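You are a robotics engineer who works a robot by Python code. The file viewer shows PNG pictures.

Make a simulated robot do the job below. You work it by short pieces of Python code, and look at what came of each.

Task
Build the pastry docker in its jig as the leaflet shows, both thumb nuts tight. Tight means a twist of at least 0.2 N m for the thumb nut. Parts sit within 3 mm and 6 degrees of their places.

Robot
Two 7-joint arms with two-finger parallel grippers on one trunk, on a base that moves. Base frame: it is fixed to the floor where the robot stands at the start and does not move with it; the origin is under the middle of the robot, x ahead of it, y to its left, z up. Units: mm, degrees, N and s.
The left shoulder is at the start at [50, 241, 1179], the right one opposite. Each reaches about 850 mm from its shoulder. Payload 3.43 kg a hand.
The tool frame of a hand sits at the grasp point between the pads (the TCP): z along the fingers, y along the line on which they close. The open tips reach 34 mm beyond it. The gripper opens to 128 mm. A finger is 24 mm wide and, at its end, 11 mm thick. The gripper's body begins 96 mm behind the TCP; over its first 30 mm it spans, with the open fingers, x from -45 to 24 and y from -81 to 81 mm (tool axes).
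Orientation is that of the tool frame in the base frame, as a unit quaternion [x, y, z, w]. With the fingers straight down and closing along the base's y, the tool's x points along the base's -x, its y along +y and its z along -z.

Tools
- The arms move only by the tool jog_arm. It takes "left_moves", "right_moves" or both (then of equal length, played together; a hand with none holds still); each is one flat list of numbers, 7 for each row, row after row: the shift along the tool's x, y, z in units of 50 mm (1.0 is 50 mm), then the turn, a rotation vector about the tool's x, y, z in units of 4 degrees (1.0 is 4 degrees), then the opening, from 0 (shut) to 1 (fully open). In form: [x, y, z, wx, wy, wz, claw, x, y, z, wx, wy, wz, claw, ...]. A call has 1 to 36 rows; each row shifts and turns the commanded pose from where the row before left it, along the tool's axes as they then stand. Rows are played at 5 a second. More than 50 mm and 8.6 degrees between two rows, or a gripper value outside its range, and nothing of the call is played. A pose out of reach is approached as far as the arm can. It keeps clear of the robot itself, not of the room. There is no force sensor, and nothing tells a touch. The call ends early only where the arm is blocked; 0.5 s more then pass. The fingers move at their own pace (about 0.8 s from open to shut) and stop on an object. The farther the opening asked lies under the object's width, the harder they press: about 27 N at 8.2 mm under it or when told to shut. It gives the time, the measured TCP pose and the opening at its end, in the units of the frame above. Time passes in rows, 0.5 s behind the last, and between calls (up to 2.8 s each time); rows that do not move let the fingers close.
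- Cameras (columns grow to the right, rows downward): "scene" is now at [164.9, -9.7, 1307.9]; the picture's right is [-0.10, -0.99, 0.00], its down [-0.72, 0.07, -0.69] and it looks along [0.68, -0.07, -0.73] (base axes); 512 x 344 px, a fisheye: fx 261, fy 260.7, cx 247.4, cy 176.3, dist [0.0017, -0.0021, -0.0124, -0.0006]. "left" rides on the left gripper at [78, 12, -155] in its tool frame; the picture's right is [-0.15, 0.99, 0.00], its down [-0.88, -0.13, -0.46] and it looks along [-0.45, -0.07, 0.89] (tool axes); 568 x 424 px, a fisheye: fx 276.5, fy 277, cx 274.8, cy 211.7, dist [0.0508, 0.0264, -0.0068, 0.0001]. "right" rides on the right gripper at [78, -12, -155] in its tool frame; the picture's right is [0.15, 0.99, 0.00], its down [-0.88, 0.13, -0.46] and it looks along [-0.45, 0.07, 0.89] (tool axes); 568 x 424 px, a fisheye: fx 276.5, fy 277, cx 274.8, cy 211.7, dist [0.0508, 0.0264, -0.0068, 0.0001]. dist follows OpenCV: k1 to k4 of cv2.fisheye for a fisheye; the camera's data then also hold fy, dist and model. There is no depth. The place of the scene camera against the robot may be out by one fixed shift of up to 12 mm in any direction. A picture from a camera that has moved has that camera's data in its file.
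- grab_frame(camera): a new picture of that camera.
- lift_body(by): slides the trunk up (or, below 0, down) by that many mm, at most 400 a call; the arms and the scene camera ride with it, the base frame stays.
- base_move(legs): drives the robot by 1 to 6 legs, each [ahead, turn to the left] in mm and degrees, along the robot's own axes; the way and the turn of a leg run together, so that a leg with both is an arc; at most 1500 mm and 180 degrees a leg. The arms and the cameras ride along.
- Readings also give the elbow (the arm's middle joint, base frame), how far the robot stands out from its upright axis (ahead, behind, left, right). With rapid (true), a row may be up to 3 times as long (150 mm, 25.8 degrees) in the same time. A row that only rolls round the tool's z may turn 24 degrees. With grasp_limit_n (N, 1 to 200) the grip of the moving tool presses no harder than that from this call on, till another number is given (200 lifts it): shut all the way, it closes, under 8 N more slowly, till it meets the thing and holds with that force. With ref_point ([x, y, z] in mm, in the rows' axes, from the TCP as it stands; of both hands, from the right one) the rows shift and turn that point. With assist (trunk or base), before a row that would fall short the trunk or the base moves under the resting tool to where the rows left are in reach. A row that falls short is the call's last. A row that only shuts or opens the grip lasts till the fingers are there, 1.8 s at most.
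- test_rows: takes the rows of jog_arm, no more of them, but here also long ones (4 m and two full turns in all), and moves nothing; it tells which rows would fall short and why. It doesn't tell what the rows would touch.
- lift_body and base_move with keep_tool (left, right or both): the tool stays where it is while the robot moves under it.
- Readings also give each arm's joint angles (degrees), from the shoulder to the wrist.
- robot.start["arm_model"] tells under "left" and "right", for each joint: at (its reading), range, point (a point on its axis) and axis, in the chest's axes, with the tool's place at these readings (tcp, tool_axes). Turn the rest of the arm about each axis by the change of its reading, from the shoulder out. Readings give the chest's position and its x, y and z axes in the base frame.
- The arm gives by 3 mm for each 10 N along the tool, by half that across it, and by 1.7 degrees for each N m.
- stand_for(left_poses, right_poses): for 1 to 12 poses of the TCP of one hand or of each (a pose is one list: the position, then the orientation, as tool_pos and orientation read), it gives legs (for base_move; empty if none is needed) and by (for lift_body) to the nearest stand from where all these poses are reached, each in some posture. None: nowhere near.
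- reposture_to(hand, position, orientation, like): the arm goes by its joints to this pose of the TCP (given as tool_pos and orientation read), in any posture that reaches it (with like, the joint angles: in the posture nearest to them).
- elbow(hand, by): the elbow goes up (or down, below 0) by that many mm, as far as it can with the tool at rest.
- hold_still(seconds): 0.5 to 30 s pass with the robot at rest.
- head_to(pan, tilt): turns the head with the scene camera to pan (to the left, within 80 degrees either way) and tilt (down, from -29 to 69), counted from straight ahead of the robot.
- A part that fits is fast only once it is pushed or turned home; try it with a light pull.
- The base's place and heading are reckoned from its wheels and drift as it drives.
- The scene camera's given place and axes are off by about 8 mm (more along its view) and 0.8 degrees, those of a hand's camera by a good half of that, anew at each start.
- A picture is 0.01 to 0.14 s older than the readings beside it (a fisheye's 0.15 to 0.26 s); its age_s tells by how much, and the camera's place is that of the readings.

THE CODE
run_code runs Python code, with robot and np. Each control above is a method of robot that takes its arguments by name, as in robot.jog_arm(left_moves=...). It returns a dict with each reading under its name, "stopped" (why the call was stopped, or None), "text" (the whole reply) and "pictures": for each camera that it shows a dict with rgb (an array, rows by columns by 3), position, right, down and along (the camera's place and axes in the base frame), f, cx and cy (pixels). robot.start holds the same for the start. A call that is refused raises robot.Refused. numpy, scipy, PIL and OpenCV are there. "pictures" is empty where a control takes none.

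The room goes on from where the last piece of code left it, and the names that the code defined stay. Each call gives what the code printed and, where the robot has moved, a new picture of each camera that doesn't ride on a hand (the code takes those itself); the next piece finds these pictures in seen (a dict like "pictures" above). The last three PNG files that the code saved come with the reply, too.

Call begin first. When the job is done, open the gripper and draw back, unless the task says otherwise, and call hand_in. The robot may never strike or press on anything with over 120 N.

Request:
begin()

```text
The code runs in /workdir/runs/start0.
time_s: 0.0
left_tool_pos: [440.1, 21.0, 1137.0]
left_orientation: [-0.002, 1.0, 0.0, 0.0]
left_grip_width: 127.9
left_joint angles: [106.6, 11.9, -76.1, 81.4, 104.2, -109.0, 74.0]
left_elbow: [341.8, 286.3, 1272.2]
right_tool_pos: [347.7, -271.3, 1211.0]
right_orientation: [0.001, 1.0, 0.0, -0.001]
right_grip_width: 128.0
right_joint angles: [-13.6, 133.5, 44.3, 105.2, 137.5, -97.9, 41.4]
right_elbow: [113.7, -459.9, 1394.0]
trunk travel left (down, up): [-350.0, 51.0]
robot x, y, heading: [0.5, 0.6, 0.0]
stands out: [485.0, 280.0, 351.0, 531.0]
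chest position: [-0.0, 0.0, 1178.2]
chest axes: [[1.0, 0.0, 0.0], [0.0, 1.0, 0.0], [0.0, 0.0, 1.0]]
head pan, tilt: [-5.8, 46.6]
at 0 s; pictures: scene
```

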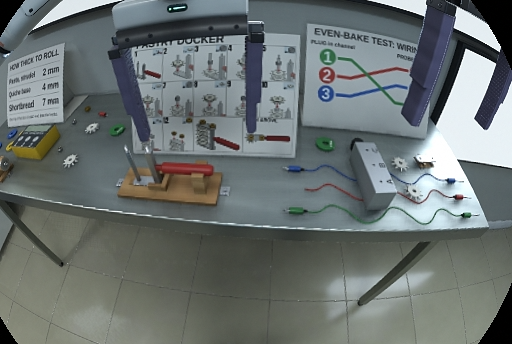

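```python
import json
from PIL import Image
print(robot.start.keys())
print(robot.start['arm_model'])
print([m for m in dir(robot) if not m.startswith('_')])
for c in ['scene','left','right']:
    r=robot.grab_frame(camera=c)
    p=r['pictures'][c]
    print({k:v for k,v in p.items() if k!='rgb'})
    im=Image.fromarray(p['rgb']); im=im.resize((im.width*2,im.height*2),Image.LANCZOS); im.save(c+'.png')
print(r.keys())
```

```text
dict_keys(['stopped', 'text', 'time_s', 'left_tool_pos', 'left_orientation', 'left_grip_width', 'left_joint angles', 'left_elbow', 'right_tool_pos', 'right_orientation', 'right_grip_width', 'right_joint angles', 'right_elbow', 'trunk travel left (down, up)', 'robot x, y, heading', 'stands out', 'chest position', 'chest axes', 'head pan, tilt', 'pictures', 'arm_model'])
{'left': {'at': [106.58, 11.95, -76.08, 81.41, 104.25, -109.01, 73.96], 'range': [[-66.0, 170.0], [-23.0, 147.0], [-147.0, 147.0], [2.0, 144.0], [-164.0, 164.0], [-115.0, 115.0], [-172.0, 172.0]], 'point': [[50.0, 176.8, 0.0], [50.0, 241.2, 0.0], [137.2, 260.4, 26.0], [343.2, 286.3, 92.3], [386.5, 206.1, 128.3], [440.1, 20.9, 194.9], [440.1, 20.8, 139.9]], 'axis': [[0.0, -1.0, 0.0], [-0.2853, 0.0, 0.9584], [-0.9377, -0.207, -0.2792], [0.3247, -0.2354, -0.9161], [-0.2626, 0.908, -0.3264], [-0.9606, -0.2779, -0.0004], [-0.0006, 0.0005, 1.0]], 'slides': [False, False, False, False, False, False, False], 'tcp': [440.2, 20.7, -41.1], 'tool_axes': [[-1.0, -0.0017, -0.0006], [-0.0017, 1.0, -0.0005], [0.0006, -0.0005, -1.0]]}, 'right': {'at': [-13.55, 133.49, 44.28, 105.21, 137.53, -97.87, 41.41], 'range': [[-66.0, 170.0], [-23.0, 147.0], [-147.0, 147.0], [2.0, 144.0], [-164.0, 164.0], [-115.0, 115.0], [-172.0, 172.0]], 'point': [[50.0, -176.7, 0.0], [50.0, -241.1, 0.0], [65.0, -308.6, 62.2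], [116.3, -456.5, 213.9], [195.1, -405.2, 241.7], [346.8, -271.7, 269.8], [346.9, -271.7, 214.8]], 'axis': [[0.0, -1.0, 0.0], [-0.9722, 0.0, 0.2343], [0.1612, -0.7255, 0.669], [-0.557, 0.4927, 0.6686], [0.7438, 0.654, 0.1377], [0.6603, -0.751, 0.0003], [0.0007, 0.0003, -1.0]], 'slides': [False, False, False, False, False, False, False], 'tcp': [347.0, -271.7, 33.8], 'tool_axes': [[-1.0, 0.0015, -0.0007], [0.0015, 1.0, 0.0003], [0.0007, 0.0003, -1.0]]}}
['Refused', 'start']
{'position': array([ 164.9,   -9.7, 1307.9]), 'right': array([-0.1019, -0.9948,  0.    ]), 'down': array([-0.7227,  0.074 , -0.6871]), 'along': array([ 0.6836, -0.07  , -0.7265]), 'f': 261.0, 'cx': 247.4, 'cy': 176.3, 'fy': 260.7, 'dist': array([ 0.0017, -0.0021, -0.0124, -0.0006]), 'model': 'fisheye', 'age_s': 0.178}
{'position': array([ 363.4,   31.3, 1293.3]), 'right': array([ 1.464e-01,  9.893e-01, -4.000e-04]), 'down': array([ 0.8804, -0.1301,  0.456 ]), 'along': array([ 0.4511, -0.0671, -0.89  ]), 'f': 276.5, 'cx': 274.8, 'cy': 211.7, 'fy': 277.0, 'dist': array([ 0.0508,  0.0264, -0.0068,  0.0001]), 'model': 'fisheye', 'age_s': 0.235}
{'position': array([ 269.4, -283.2, 1368.2]), 'right': array([-0.1443,  0.9895,  0.0017]), 'down': array([0.881 , 0.1277, 0.4556]), 'along': array([ 0.4506,  0.0672, -0.8902]), 'f': 276.5, 'cx': 274.8, 'cy': 211.7, 'fy': 277.0, 'dist': array([ 0.0508,  0.0264, -0.0068,  0.0001]), 'model': 'fisheye', 'age_s': 0.188}
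dict_keys(['stopped', 'text', 'taken', 'pictures'])
at 0 s; pictures: scene.png, left.png, right.png
```

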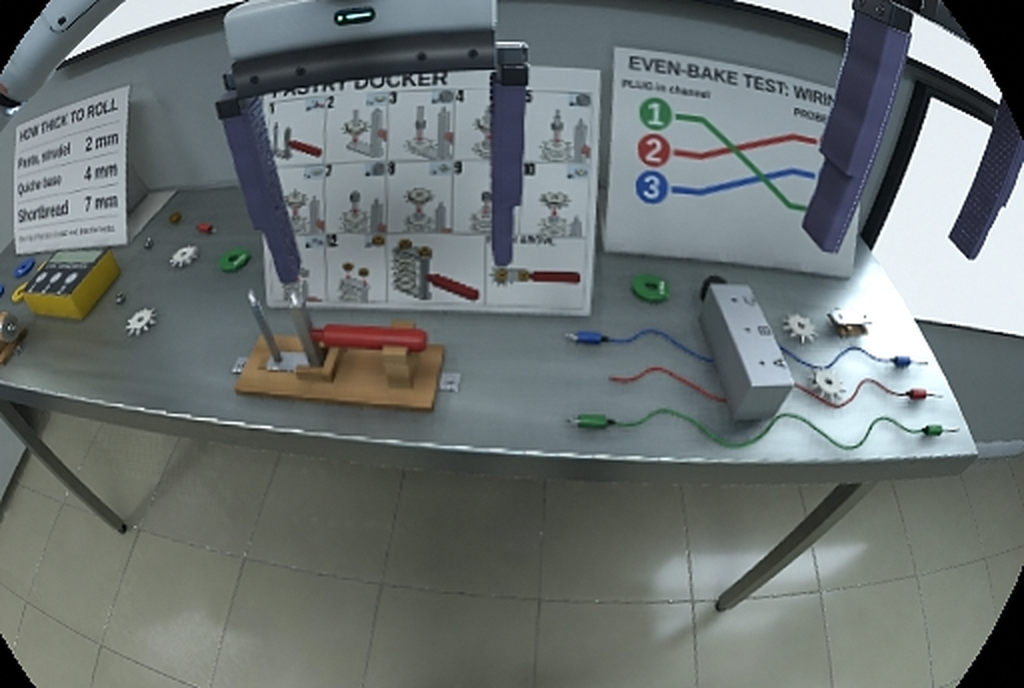

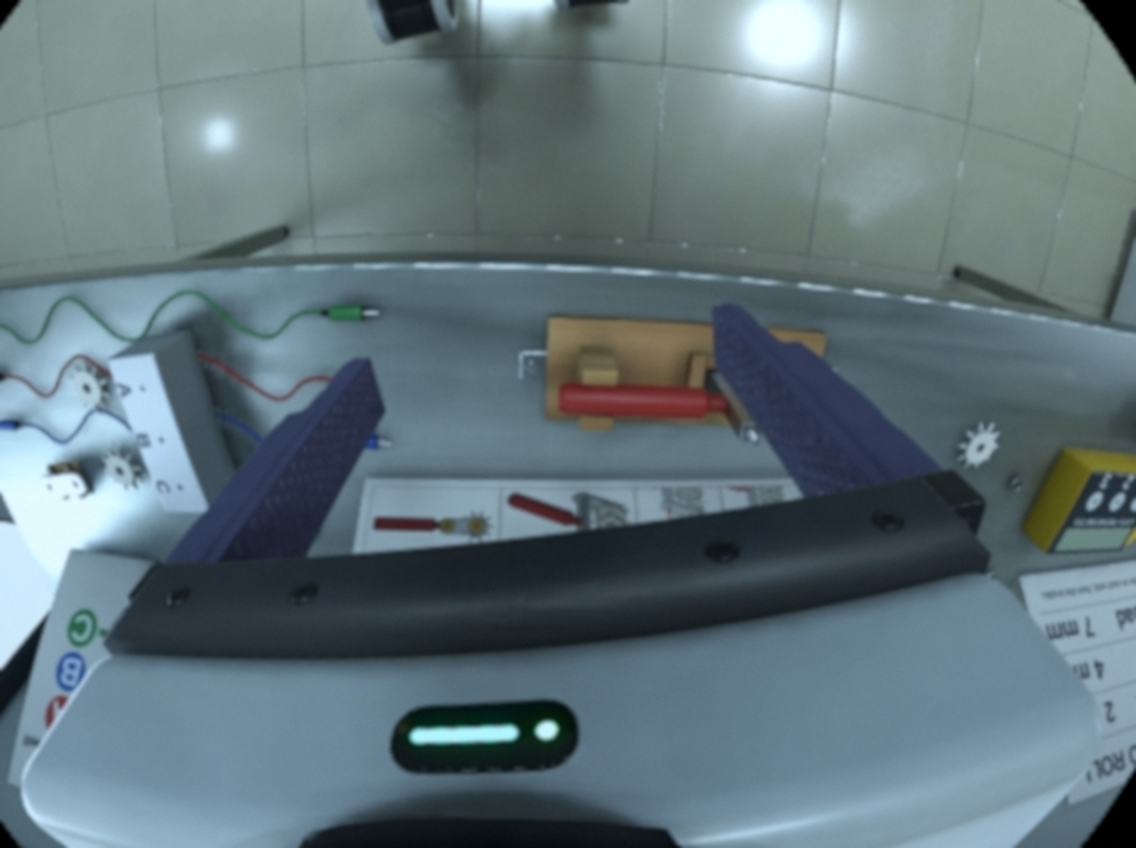

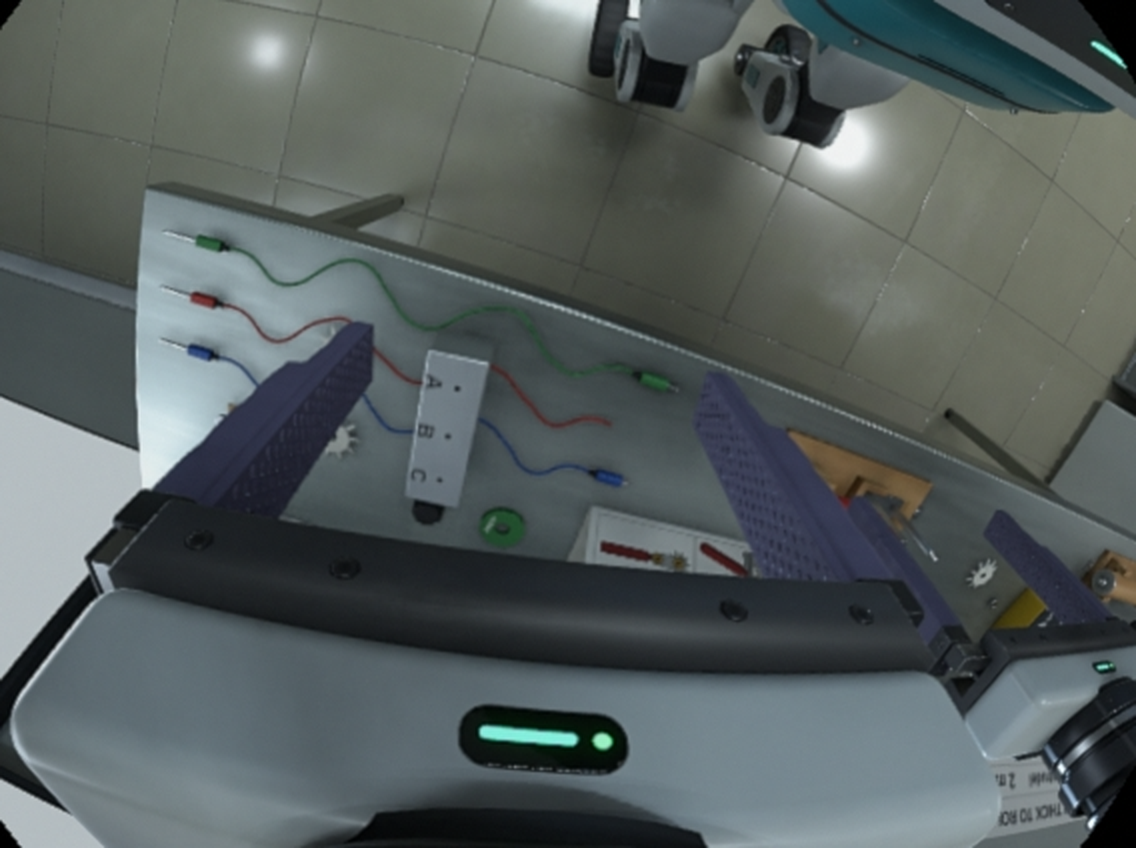

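```python
import cv2
from scipy.spatial.transform import Rotation as Rot, Slerp
np.set_printoptions(precision=2,suppress=True,linewidth=160)
S=dict(robot.start)
def upd(r):
    for k,v in r.items():
        if k not in('pictures',): S[k]=v
    if r.get('stopped'): print('STOPPED',r['stopped'], r['text'][:600])
    return r
def pose(h): return np.array(S[h+'_tool_pos'],float), Rot.from_quat(S[h+'_orientation'])
def grab(c):
    return robot.grab_frame(camera=c)['pictures'][c]
def KD(p): return np.array([[p['f'],0,p['cx']],[0,p.get('fy',p['f']),p['cy']],[0,0,1.]]),np.array(p['dist'],float)
def Rc(p): return np.array([p['right'],p['down'],p['along']]).T
def ray(p,u,v):
    x=(u-p['cx'])/p['f']; y=(v-p['cy'])/p['fy']; td=np.hypot(x,y); t=td; k=p['dist']
    for _ in range(30):
        f=t*(1+k[0]*t**2+k[1]*t**4+k[2]*t**6+k[3]*t**8)-td
        d=1+3*k[0]*t**2+5*k[1]*t**4+7*k[2]*t**6+9*k[3]*t**8
        t-=f/d
    s=np.sin(t)/max(td,1e-9)
    d=Rc(p)@np.array([x*s,y*s,np.cos(t)])
    return d/np.linalg.norm(d)
def proj(p,X):
    X=np.asarray(X,float); c=(X-p['position'])@Rc(p)
    r=np.hypot(c[...,0],c[...,1]); t=np.arctan2(r,c[...,2]); k=p['dist']
    td=t*(1+k[0]*t**2+k[1]*t**4+k[2]*t**6+k[3]*t**8); s=td/np.maximum(r,1e-9)
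    return np.stack([p['cx']+p['f']*c[...,0]*s,p['cy']+p['fy']*c[...,1]*s],-1)
def onz(p,u,v,z):
    d=ray(p,u,v); return p['position']+d*(z-p['position'][2])/d[2]
def tri(obs):
    A=np.zeros((3,3));b=np.zeros(3)
    for p,u,v in obs:
        d=ray(p,u,v);M=np.eye(3)-np.outer(d,d);A+=M;b+=M@p['position']
    X=np.linalg.solve(A,b)
    return X,[np.round(proj(p,X)-[u,v],1) for p,u,v in obs]
def save(p,name,sc=2,box=None,rot=False):
    a=p['rgb'] if isinstance(p,dict) else p
    if box: a=a[box[1]:box[3],box[0]:box[2]]
    im=Image.fromarray(np.ascontiguousarray(a)); im=im.resize((int(im.width*sc),int(im.height*sc)),Image.BICUBIC)
    if rot: im=im.rotate(180)
    im.save(name+'.png')
P={}
for i,(pan,tilt) in enumerate([(40,42),(-40,42)]):
    upd(robot.head_to(pan=pan,tilt=tilt))
    P['h%d'%i]=grab('scene'); save(P['h%d'%i],'h%d'%i,2.5)
print(S['text'])
```

```text
time_s: 3.5
left_tool_pos: [440.1, 21.0, 1137.0]
left_orientation: [-0.002, 1.0, 0.0, 0.0]
left_grip_width: 127.9
left_joint angles: [106.6, 11.9, -76.1, 81.4, 104.2, -109.0, 74.0]
left_elbow: [341.8, 286.3, 1272.2]
right_tool_pos: [347.7, -271.3, 1211.0]
right_orientation: [0.001, 1.0, 0.0, -0.001]
right_grip_width: 128.0
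right_joint angles: [-13.6, 133.5, 44.3, 105.2, 137.5, -97.9, 41.4]
right_elbow: [113.7, -459.9, 1394.0]
trunk travel left (down, up): [-350.0, 51.0]
robot x, y, heading: [0.5, 0.6, 0.0]
stands out: [485.0, 280.0, 351.0, 531.0]
chest position: [-0.0, 0.0, 1178.2]
chest axes: [[1.0, 0.0, 0.0], [0.0, 1.0, 0.0], [0.0, 0.0, 1.0]]
head pan, tilt: [-40.0, 42.1]
at 3 s; pictures: scene, h0.png, h1.png
```

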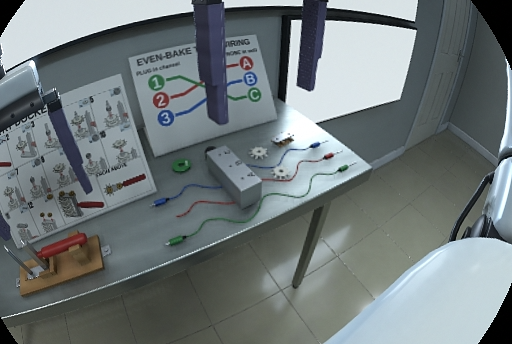

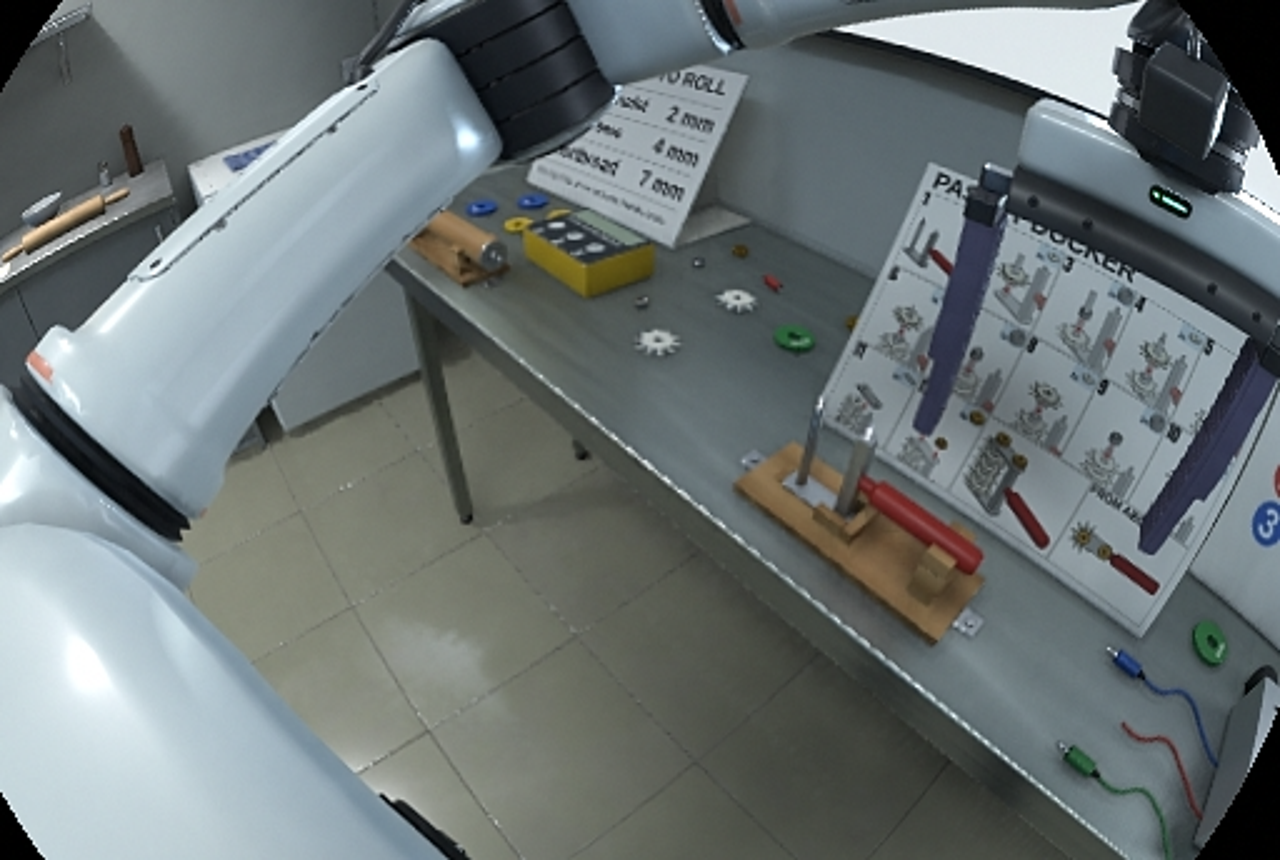

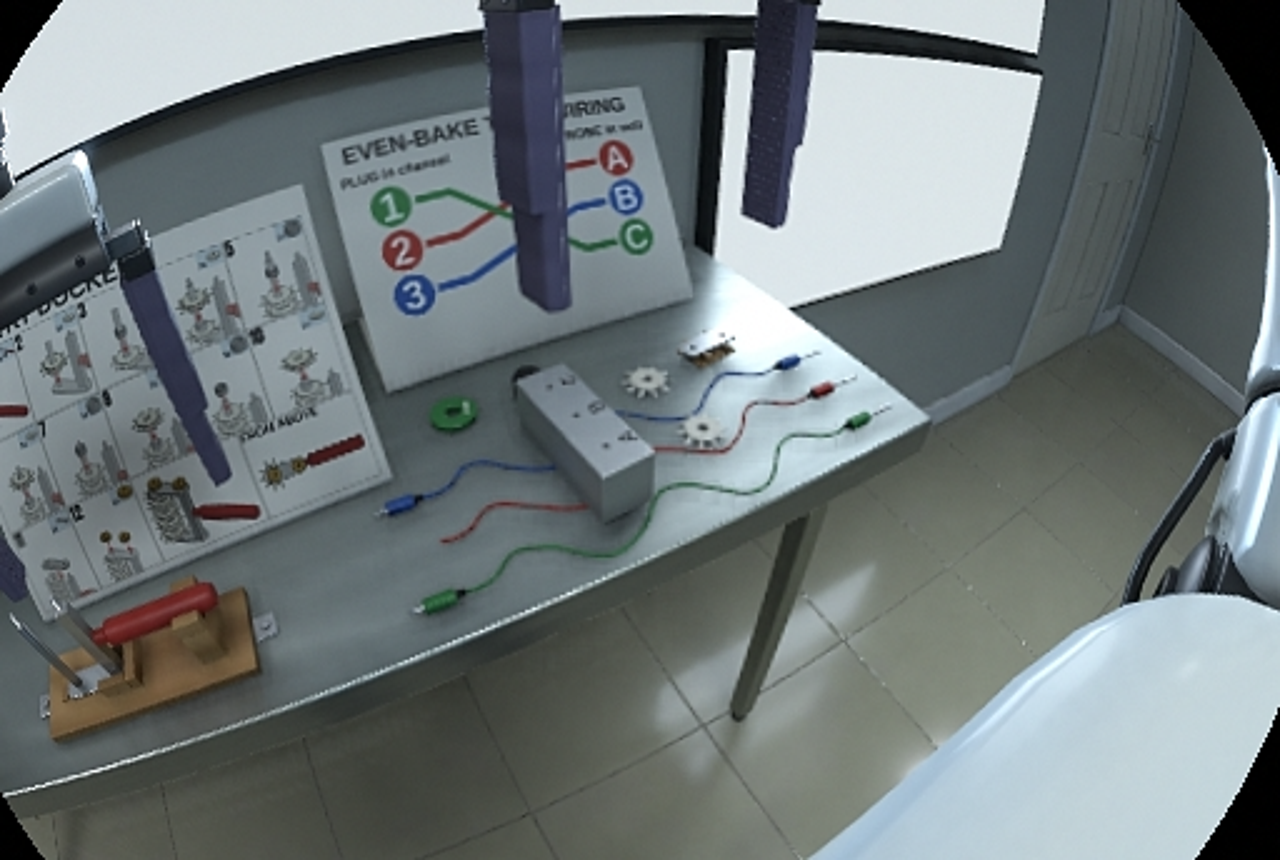

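```python
P['s0']=robot.start['pictures']['scene']; P['l0']=grab('left'); P['r0']=grab('right')
print(tri([(P['s0'],297,210.5),(P['l0'],173,156.5),(P['r0'],327,190.5)]))
print(tri([(P['l0'],173,156.5),(P['r0'],327,190.5)]))
print('jig corner',tri([(P['s0'],216.5,203),(P['l0'],274,158.5)]))
print('leaflet bottom right',tri([(P['s0'],295.5,157),(P['l0'],183,239.5),(P['r0'],296.5,253.5)]))
print('wheel',tri([(P['s0'],70.5,160.5),(P['l0'],489.5,222),(P['r0'],491,286)]))
```

```text
(array([ 457.94, -147.47,  876.15]), [array([2.8, 2.2]), array([1. , 3.3]), array([2.3, 0.3])])
(array([ 456.31, -150.61,  872.02]), [array([-0.1,  2. ]), array([ 0.6, -1.5])])
jig corner (array([470.74,  16.04, 916.07]), [array([ 1. , -0.4]), array([ 1.3, -0.5])])
leaflet bottom right (array([ 614.78, -179.41,  875.47]), [array([1.9, 2.8]), array([0.1, 3.4]), array([2. , 0.7])])
wheel (array([675.92, 444.04, 872.43]), [array([2. , 3.1]), array([-0.1,  3.7]), array([2.7, 0.5])])
at 3 s; pictures: none, as the robot has not moved
```

```python
GR={'left':1.0,'right':1.0}
def Rdown(yaw=0,pitch=0,roll=0):
    # yaw about base z ; pitch>0 : fingers tilt toward tool -x (ahead for yaw 0)
    return Rot.from_euler('z',yaw,degrees=True)*Rot.from_quat([0,1,0,0])*Rot.from_euler('y',-pitch,degrees=True)*Rot.from_euler('x',roll,degrees=True)
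def mkrows(p0,R0,wps,g,step=30,astep=6):
    rows=[];p=np.array(p0,float);R=R0
    for w in wps:
        p1=np.array(w[0],float);R1=w[1] if len(w)>1 and w[1] is not None else R
        rv=(R.inv()*R1).as_rotvec(); ang=np.degrees(np.linalg.norm(rv))
        n=max(1,int(np.ceil(max(np.linalg.norm(p1-p)/step,ang/astep))))
        pa=p.copy();Ra=R
        for i in range(1,n+1):
            pn=pa+(p1-pa)*i/n;Rn=Ra*Rot.from_rotvec(rv*i/n)
            rows.append(list(R.inv().apply(pn-p)/50)+list(np.degrees((R.inv()*Rn).as_rotvec())/4)+[g])
            p,R=pn,Rn
    return rows
def flat(rows): return [float(x) for r in rows for x in r]
def test(h,wps,**k):
    p,R=pose(h);rows=mkrows(p,R,wps,GR[h],step=45,astep=8)
    r=robot.test_rows(**{h+'_moves':flat(rows[:36])}); return r['text']
def jog(h,rows,**k):
    for i in range(0,len(rows),36):
        r=upd(robot.jog_arm(**{h+'_moves':flat(rows[i:i+36])},**k))
        if r['stopped']: break
    return r
def st(h):
    p,R=pose(h);m=R.as_matrix()
    print(h,'pos',p,'x',m[:,0].round(3).tolist(),'z',m[:,2].round(3).tolist(),'w',S[h+'_grip_width'],'q',S[h+'_joint angles'],'elb',S[h+'_elbow'],'t',S['time_s'])
def go(h,wps,step=30,astep=6,**k):
    p,R=pose(h);r=jog(h,mkrows(p,R,wps,GR[h],step,astep),**k);st(h);return r
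print(test('left',[([440,330,1137],Rdown())]))
```

```text
every row is in reach
at 3 s; pictures: scene
```

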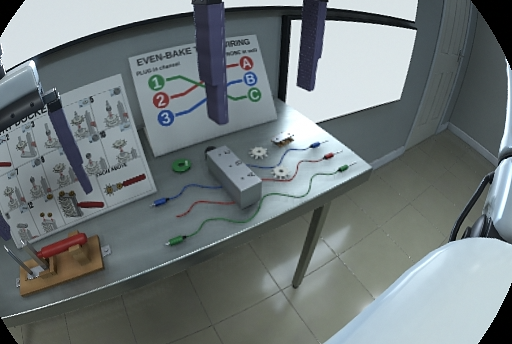

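```python
r=go('left',[([440,380,1137],Rdown())])
print(r['pictures'].keys())
upd(robot.head_to(pan=3,tilt=35))
P['s1']=grab('scene'); save(P['s1'],'a',5,(140,70,380,260))
P['l1']=grab('left'); save(P['l1'],'b',2,rot=True)
```

```text
left pos [ 441.8  381.2 1136.1] x [-1.0, 0.002, 0.002] z [-0.002, -0.004, -1.0] w 127.9 q [119.0, 61.9, -94.0, 90.1, 104.5, -111.4, 30.6] elb [192.6, 506.6, 1259.8] t 6.3
dict_keys([])
at 8 s; pictures: scene, a.png, b.png
```

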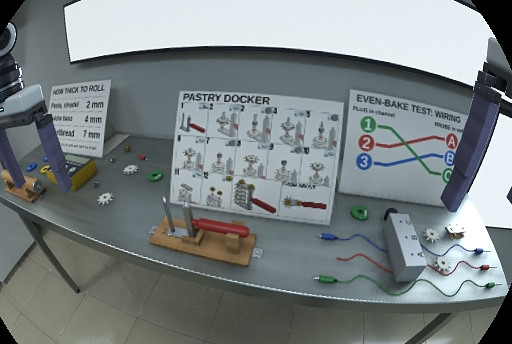

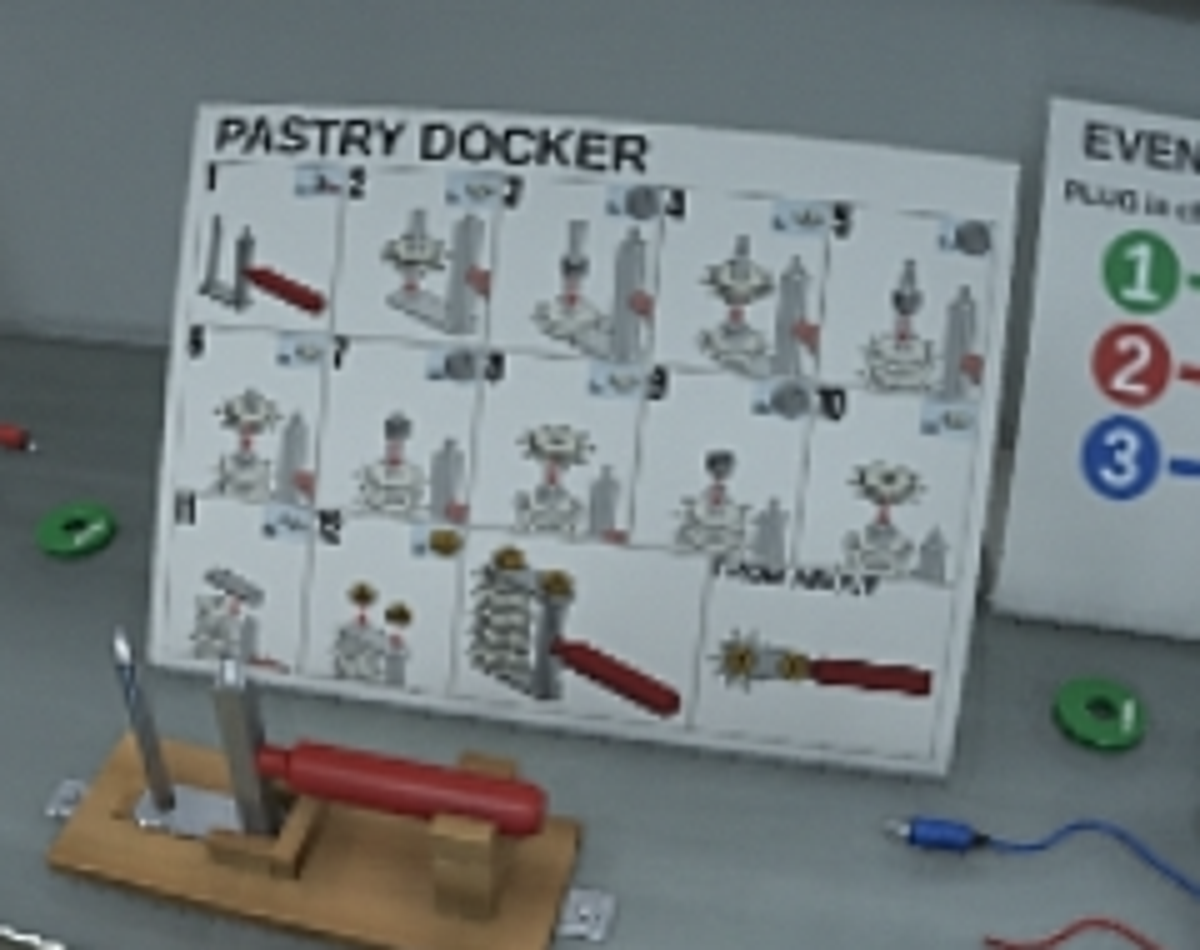

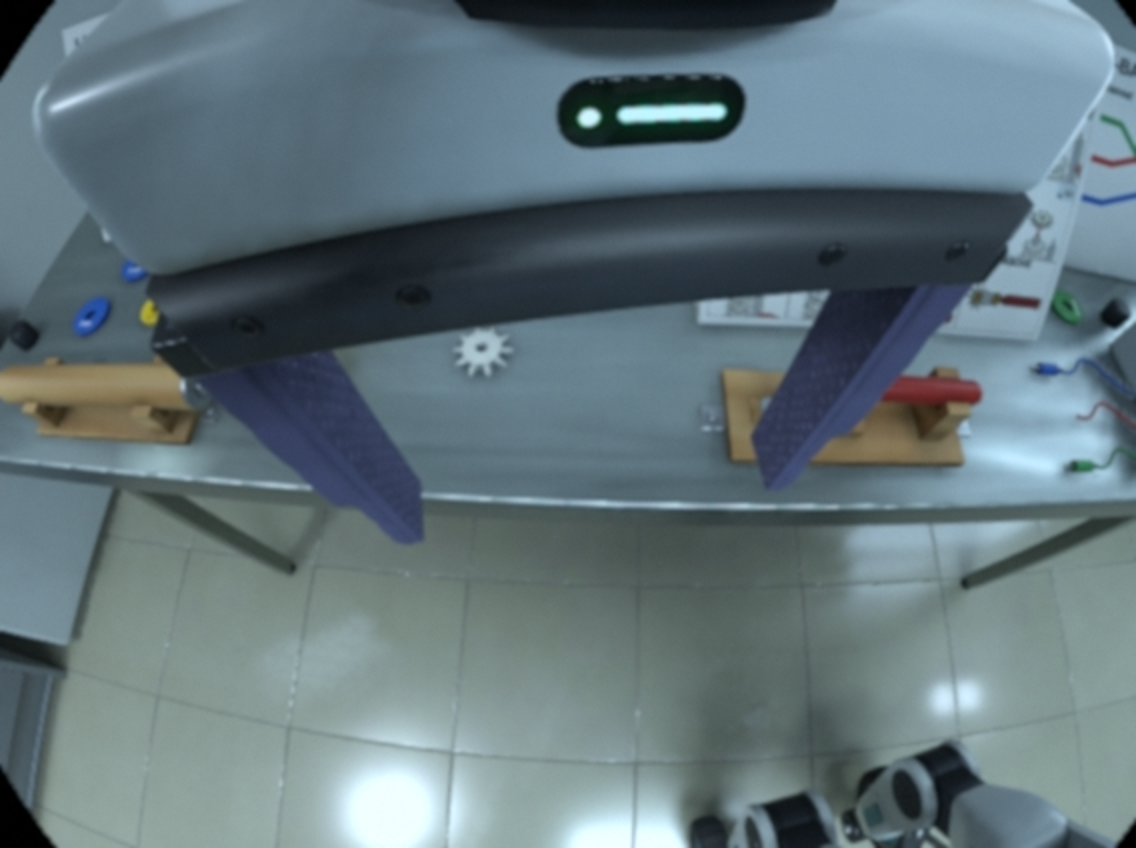

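```python
def ortho(p,x0,x1,y0,y1,z,sc=1.0,grid=None):
    # image: up = +x, left = +y
    xs=np.arange(x1,x0,-1/sc);ys=np.arange(y1,y0,-1/sc)
    X,Y=np.meshgrid(xs,ys,indexing='ij');W=np.stack([X,Y,np.full_like(X,z)],-1)
    uv=proj(p,W).astype(np.float32)
    im=cv2.remap(p['rgb'],uv[...,0],uv[...,1],cv2.INTER_CUBIC)
    if grid:
        ov=im.copy()
        for x in np.arange(np.ceil(x0/grid)*grid,x1,grid):
            r=int(round((x1-x)*sc));cv2.line(ov,(0,r),(im.shape[1],r),(255,255,0),1)
        for y in np.arange(np.ceil(y0/grid)*grid,y1,grid):
            c=int(round((y1-y)*sc));cv2.line(ov,(c,0),(c,im.shape[0]),(255,255,0),1)
        im=cv2.addWeighted(im,.75,ov,.25,0)
        for x in np.arange(np.ceil(x0/grid)*grid,x1,grid):
            r=int(round((x1-x)*sc));cv2.putText(im,'%d'%x,(2,r-2),0,.4,(255,255,0),1)
        for y in np.arange(np.ceil(y0/grid)*grid,y1,grid):
            c=int(round((y1-y)*sc));cv2.putText(im,'%d'%y,(c+2,12),0,.4,(255,255,0),1)
    return im
save(ortho(P['s1'],300,1100,-750,1100,872,0.8,100),'a',1)
s=P['s1']
f=lambda u,v:(140+u/5,70+v/5)
print(onz(s,*f(148,665),872),onz(s,*f(945,772),872))
print(tri([(s,*f(1019,163)),(P['h1'],303/2.5,184/2.5),(P['s0'],300,35)]))
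```

```text
[689.08 245.88 872.  ] [ 628.54 -175.46  872.  ]
(array([ 764.98, -195.64, 1140.28]), [array([-0. ,  0.2]), array([-0.1, -0.6]), array([-0. ,  0.4])])
at 8 s; pictures: a.png
```

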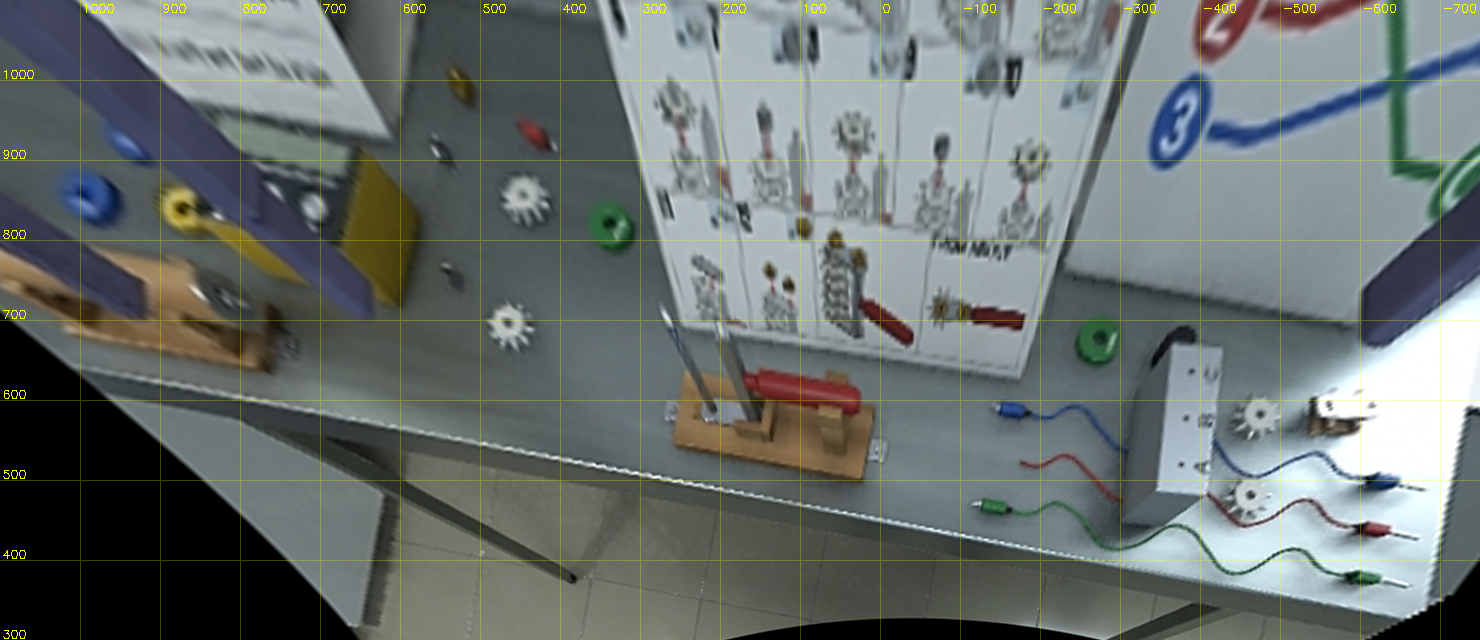

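```python
w=[([480,-150,1150],Rdown(-8,30)),([620,-70,1080],Rdown(-8,55))]
print(test('right',w))
r=go('right',w)
P['r1']=grab('right'); save(P['r1'],'a',2.5,rot=True)
```

```text
right hand would fall short: row 7, 8, 9 (row 7: joint 1, 2 at its end (1 is at the shoulder); short by 31.0 mm and 4.0 degrees; another posture of the arm reaches the last pose; with assist the robot looks for a place from which the rows are in reach)
right pos [ 520.4 -125.8 1130.9] x [-0.782, 0.108, -0.614] z [0.609, -0.079, -0.789] w 128.0 q [-65.7, 146.7, 88.5, 110.6, 75.6, -90.3, 84.2] elb [295.5, -396.7, 1287.8] t 10.1
at 10 s; pictures: scene, a.png
```

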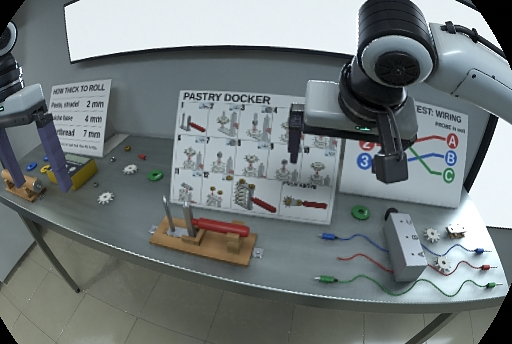

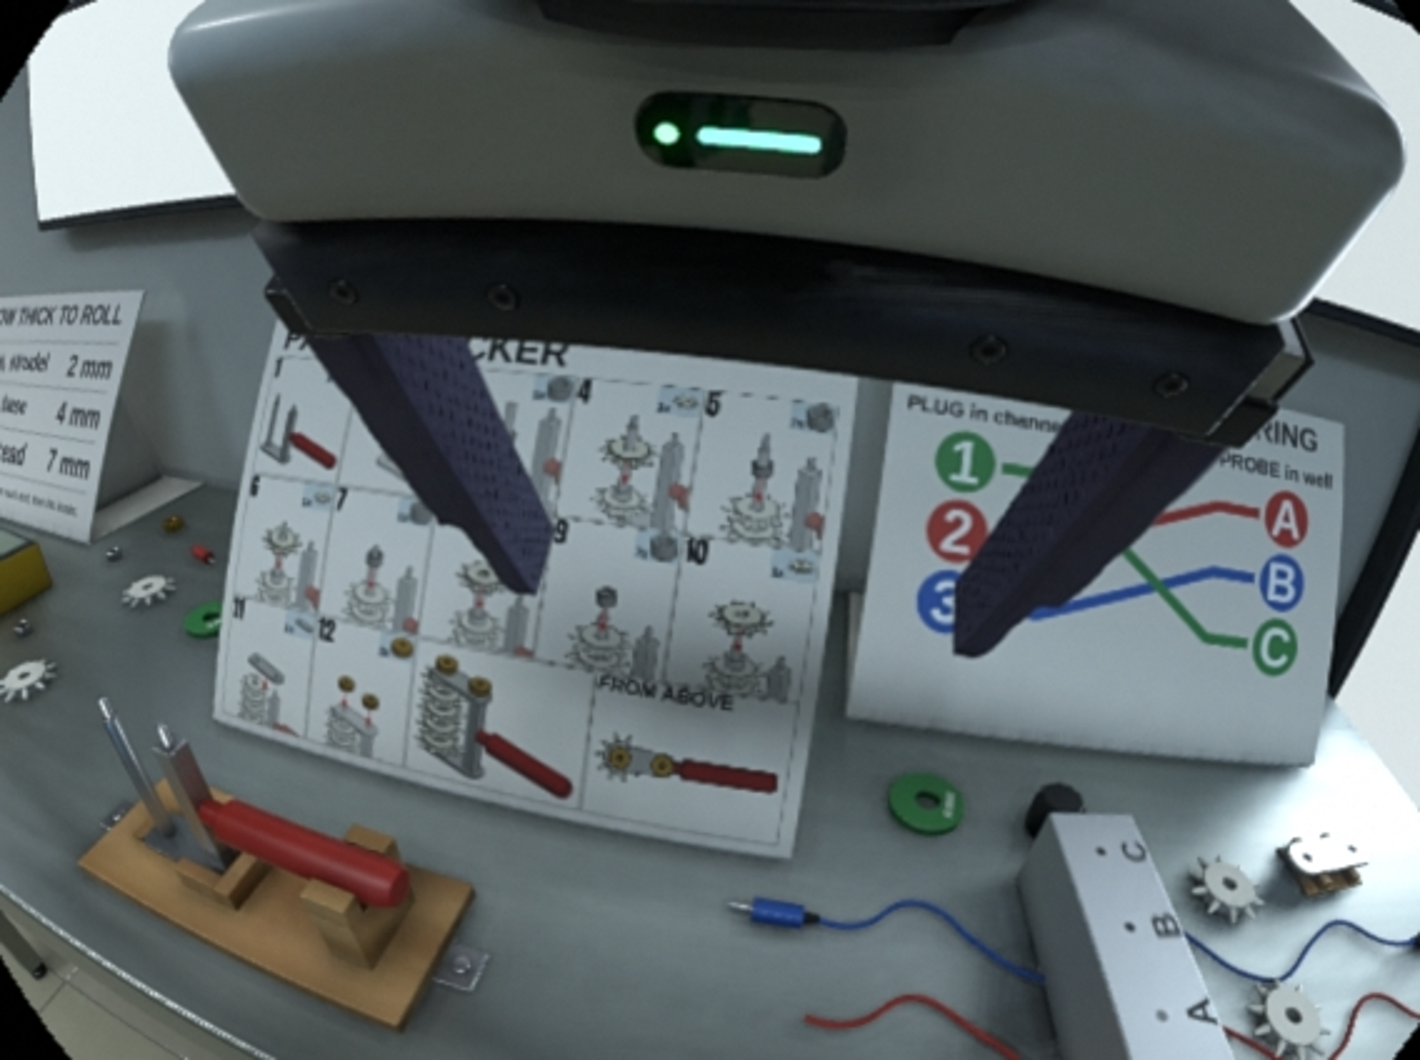

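```python
from scipy.optimize import least_squares
AM=robot.start['arm_model']
def chest():
    return np.array(S['chest position'],float),np.array(S['chest axes'],float).T
def fk(h,q,full=False):
    m=AM[h];R=np.eye(3);t=np.zeros(3);pts=[]
    for i in range(7):
        a=np.array(m['axis'][i]);a=a/np.linalg.norm(a);p=np.array(m['point'][i])
        pts.append(R@p+t)
        Ri=cv2.Rodrigues(a*np.radians(q[i]-m['at'][i]))[0]
        t=t+R@(p-Ri@p);R=R@Ri
    c,C=chest()
    pos=C@(R@np.array(m['tcp'])+t)+c;Rm=C@R@np.array(m['tool_axes']).T
    if full: return pos,Rm,[C@x+c for x in pts]
    return pos,Rm
def ik(h,p,R,q0,wreg=0.02,margin=4,mid=0.0):
    rg=np.array(AM[h]['range']);Rm=R.as_matrix();q0=np.clip(q0,rg[:,0]+margin+.1,rg[:,1]-margin-.1)
    qm=rg.mean(1);hw=(rg[:,1]-rg[:,0])/2
    def f(q):
        a,B=fk(h,q);return np.r_[a-p,200*Rot.from_matrix(Rm.T@B).as_rotvec(),wreg*(q-q0),mid*((q-qm)/hw)**3]
    s=least_squares(f,q0,bounds=(rg[:,0]+margin,rg[:,1]-margin),max_nfev=60)
    return s.x,np.linalg.norm(s.fun[:6])
for h in ['left','right']:
    print(fk(h,S[h+'_joint angles'])[0],S[h+'_tool_pos'])
rng=np.random.default_rng(0)
def sols(h,p,R,n=15):
    rg=np.array(AM[h]['range']);out=[]
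    for i in range(n):
        q,e=ik(h,np.array(p,float),R,rng.uniform(rg[:,0],rg[:,1]),wreg=0.0,mid=1.0)
        if e<1 and not any(np.abs(q-o).max()<10 for o in out): out.append(q)
    for q in out: print(q.round(0),'elbow',fk(h,q,True)[2][3].round(0))
    return out
_=sols('right',[620,-70,1080],Rdown(-8,55))
print()
_=sols('right',[560,-100,1000],Rdown(-8,0))
```

```text
[ 443.05  379.17 1136.68] [442.8, 379.6, 1136.8]
[ 520.56 -126.26 1131.52] [520.4, -125.8, 1130.9]
[ 108.   19. -104.   98.   49.  -79.   95.] elbow [ 337. -325. 1265.]
[ 105.   20. -101.   98. -133.   81.  -87.] elbow [ 340. -328. 1252.]
[  54.    0.  -39.   98.   -5. -102.   42.] elbow [ 312. -231. 1012.]
[  71.   14.  -60.   98.   18. -100.   65.] elbow [ 341. -302. 1089.]
[ 120.   14. -120.   98.   58.  -68.  104.] elbow [ 318. -300. 1325.]

[100.  17. -97.  66. 101. -90.  57.] elbow [ 348. -313. 1232.]
[ 103.   17. -101.   66.  -76.   88. -124.] elbow [ 346. -311. 1242.]
at 10 s; pictures: none, as the robot has not moved
```

```python
r=go('right',[([400,-230,1200],Rdown(-8,20))])
out=sols('right',[400,-250,1170],Rdown(-8,35))
```

```text
right pos [ 398.9 -229.5 1200.4] x [-0.931, 0.129, -0.341] z [0.338, -0.047, -0.94] w 128.0 q [-41.9, 127.8, 82.6, 114.5, 110.8, -99.0, 69.7] elb [189.3, -474.8, 1334.3] t 11.7
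[-14. 124.  50. 132. 102. -77.  74.] elbow [ 110. -488. 1359.]
[130.  62. -89. 132.  94. -97.  77.] elbow [ 175. -506. 1284.]
[  -8.  128.   43.  132.  -76.   72. -107.] elbow [  94. -477. 1377.]
[ 130.   62.  -90.  132.  -86.   96. -103.] elbow [ 174. -506. 1285.]
at 12 s; pictures: scene
```

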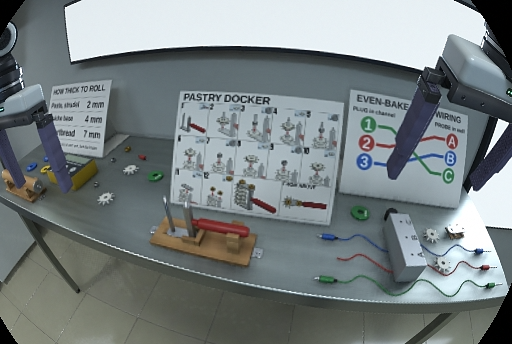

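```python
q0=np.array(S['right_joint angles']);q1=out[1]
path=np.array([fk('right',q0+(q1-q0)*t)[0] for t in np.linspace(0,1,9)]);print(path)
if path[:,0].max()<560 and path[:,2].min()>1050:
    r=upd(robot.reposture_to(hand='right',position=[400,-250,1170],orientation=list(Rdown(-8,35).as_quat()),like=[float(x) for x in q1]))
    st('right')
    w=[([500,-150,1130],Rdown(-8,45)),([620,-70,1080],Rdown(-8,55))]
    print(test('right',w))
```

```text
[[ 399.84 -230.16 1200.8 ]
 [ 390.3  -317.47 1217.37]
 [ 369.8  -381.64 1213.1 ]
 [ 357.69 -409.7  1189.98]
 [ 362.84 -399.6  1163.84]
 [ 378.78 -360.36 1149.37]
 [ 392.93 -309.21 1149.4 ]
 [ 399.06 -266.54 1157.63]
 [ 400.   -250.   1170.  ]]
right pos [ 401.  -250.2 1168.5] x [-0.81, 0.114, -0.575] z [0.57, -0.082, -0.818] w 128.0 q [125.3, 62.0, -84.1, 132.1, 92.8, -98.9, 76.7] elb [182.4, -504.9, 1273.3] t 17.5
every row is in reach
at 17 s; pictures: scene
```

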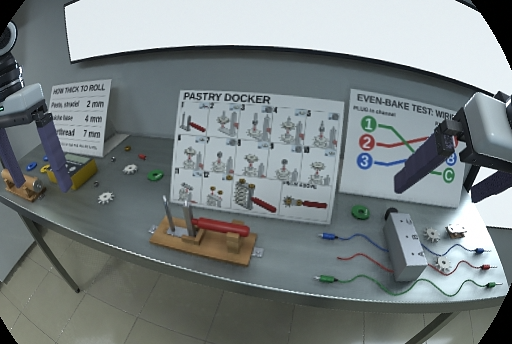

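```python
r=go('right',w)
P['r2']=grab('right'); save(P['r2'],'a',2.5,rot=True)
w=[([650,40,1085],Rdown(-8,55))]
t=test('right',w);print(t)
if 'every row' in t:
    go('right',w);P['r3']=grab('right'); save(P['r3'],'b',2.5,rot=True)
```

```text
right pos [ 617.8  -69.3 1081. ] x [-0.571, 0.083, -0.817] z [0.809, -0.113, -0.577] w 128.0 q [106.3, 19.5, -102.3, 98.4, 48.8, -80.3, 94.0] elb [337.4, -327.4, 1257.3] t 20.1
every row is in reach
right pos [ 651.9   41.1 1086.5] x [-0.568, 0.078, -0.819] z [0.812, -0.113, -0.573] w 128.0 q [103.8, -2.0, -101.0, 72.4, 51.2, -78.2, 89.6] elb [352.1, -211.9, 1249.8] t 21.4
at 21 s; pictures: scene, a.png, b.png
```

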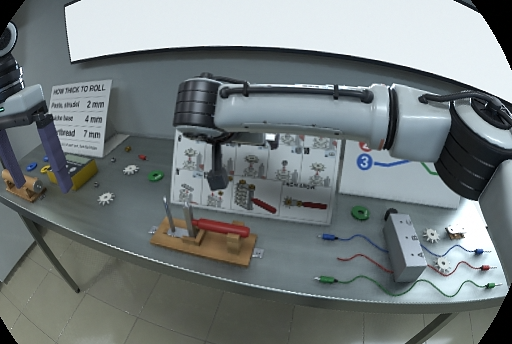

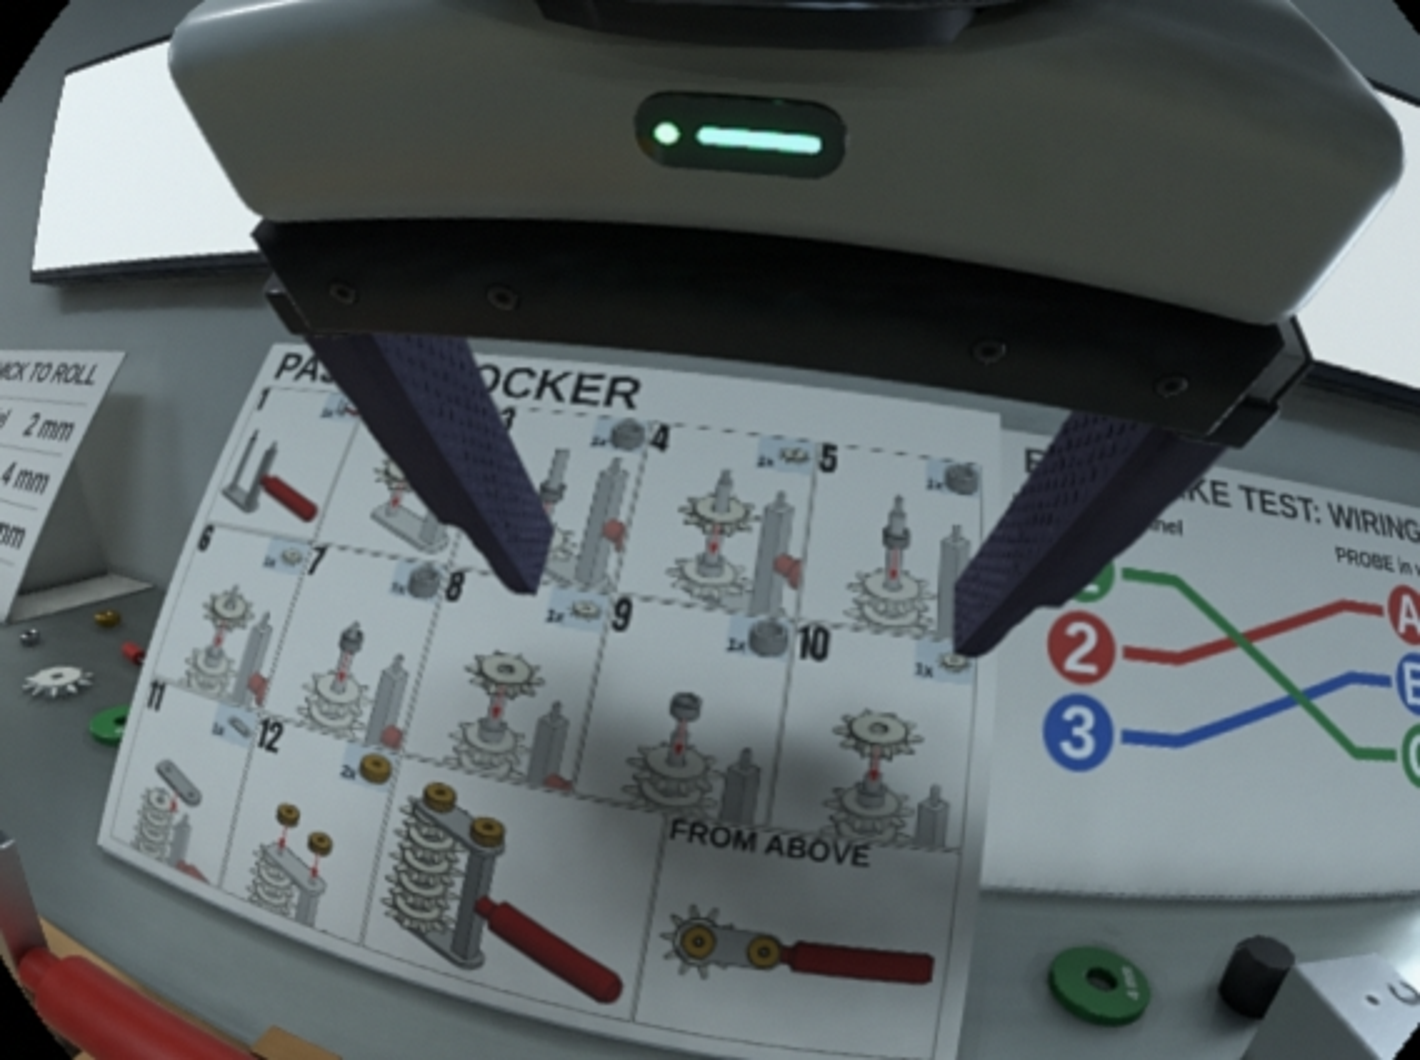

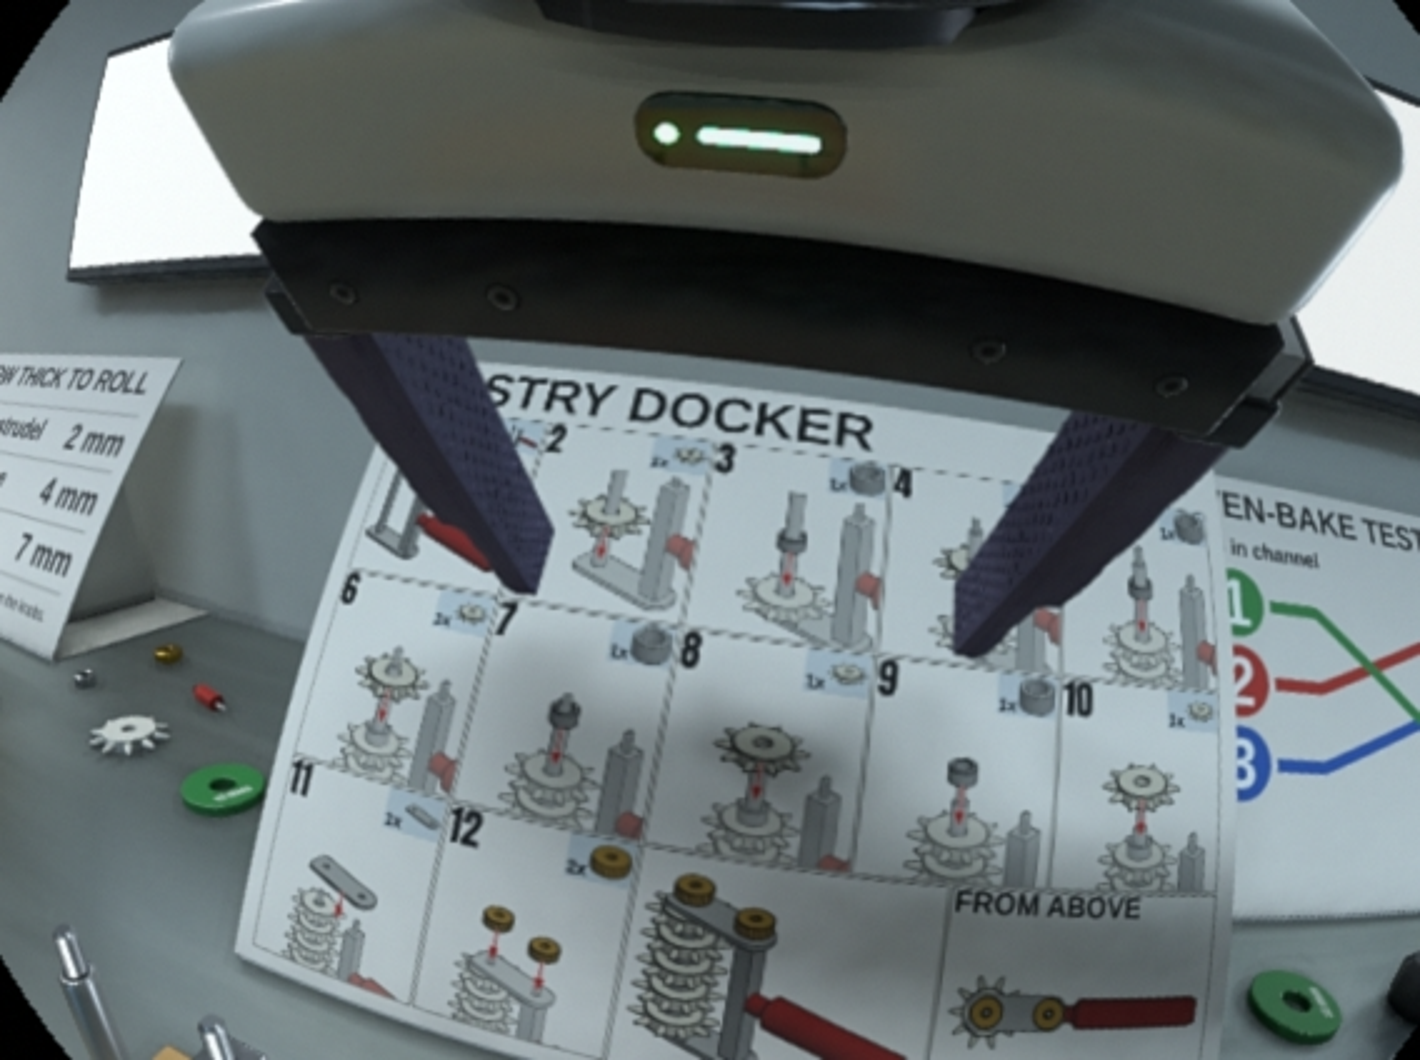

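```python
# leaflet plane from the close pictures
def R180(u,v,sc=2.5): return (567.5-(u+.5)/sc+0.0, 423.5-(v+.5)/sc+0.0)
bl=tri([(P['r1'],*R180(213,718)),(P['r2'],*R180(98,848)),(P['r3'],*R180(235,955))]);print(bl)
tr=tri([(P['r1'],*R180(857,377)),(P['r2'],*R180(999,414))]);print(tr)
tl=tri([(P['r2'],*R180(275,344)),(P['s1'],140+200/5,70+104/5)]);print(tl)
br=onz(P['r1'],*R180(791,856),bl[0][2]);print(br)
ex=(br-bl[0]);Wd=np.linalg.norm(ex);ex/=Wd;ey=tr[0]-br;ey-=ex*(ey@ex);Hh=np.linalg.norm(ey);ey/=Hh;print(Wd,Hh,ex,ey)
def plane(p,O,ex,ey,a0,a1,b0,b1,sc):
    A,B=np.meshgrid(np.arange(a0,a1,1/sc),np.arange(b1,b0,-1/sc));W=O+A[...,None]*ex+B[...,None]*ey
    uv=proj(p,W).astype(np.float32);return cv2.remap(p['rgb'],uv[...,0],uv[...,1],cv2.INTER_CUBIC)
save(np.clip(plane(P['r2'],bl[0],ex,ey,160,430,0,110,5.5)*1.5,0,255).astype(np.uint8),'a',1)
save(np.clip(plane(P['r3'],bl[0],ex,ey,0,330,0,280,4)*1.3,0,255).astype(np.uint8),'b',1)
```

```text
(array([690.99, 234.1 , 868.61]), [array([0.1, 1.2]), array([-0.1, -1. ]), array([ 0.1, -0.9])])
(array([ 746.78, -198.84, 1128.29]), [array([2. , 2.2]), array([-2.5, -2.6])])
(array([ 864.1 ,  227.29, 1133.55]), [array([ 1.5, -1.1]), array([ 0.7, -0.8])])
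[ 626.1  -186.1   868.61]
425.18452991935345 286.57410634114837 [-0.15 -0.99  0.  ] [ 0.42 -0.06  0.91]
at 21 s; pictures: a.png, b.png
```

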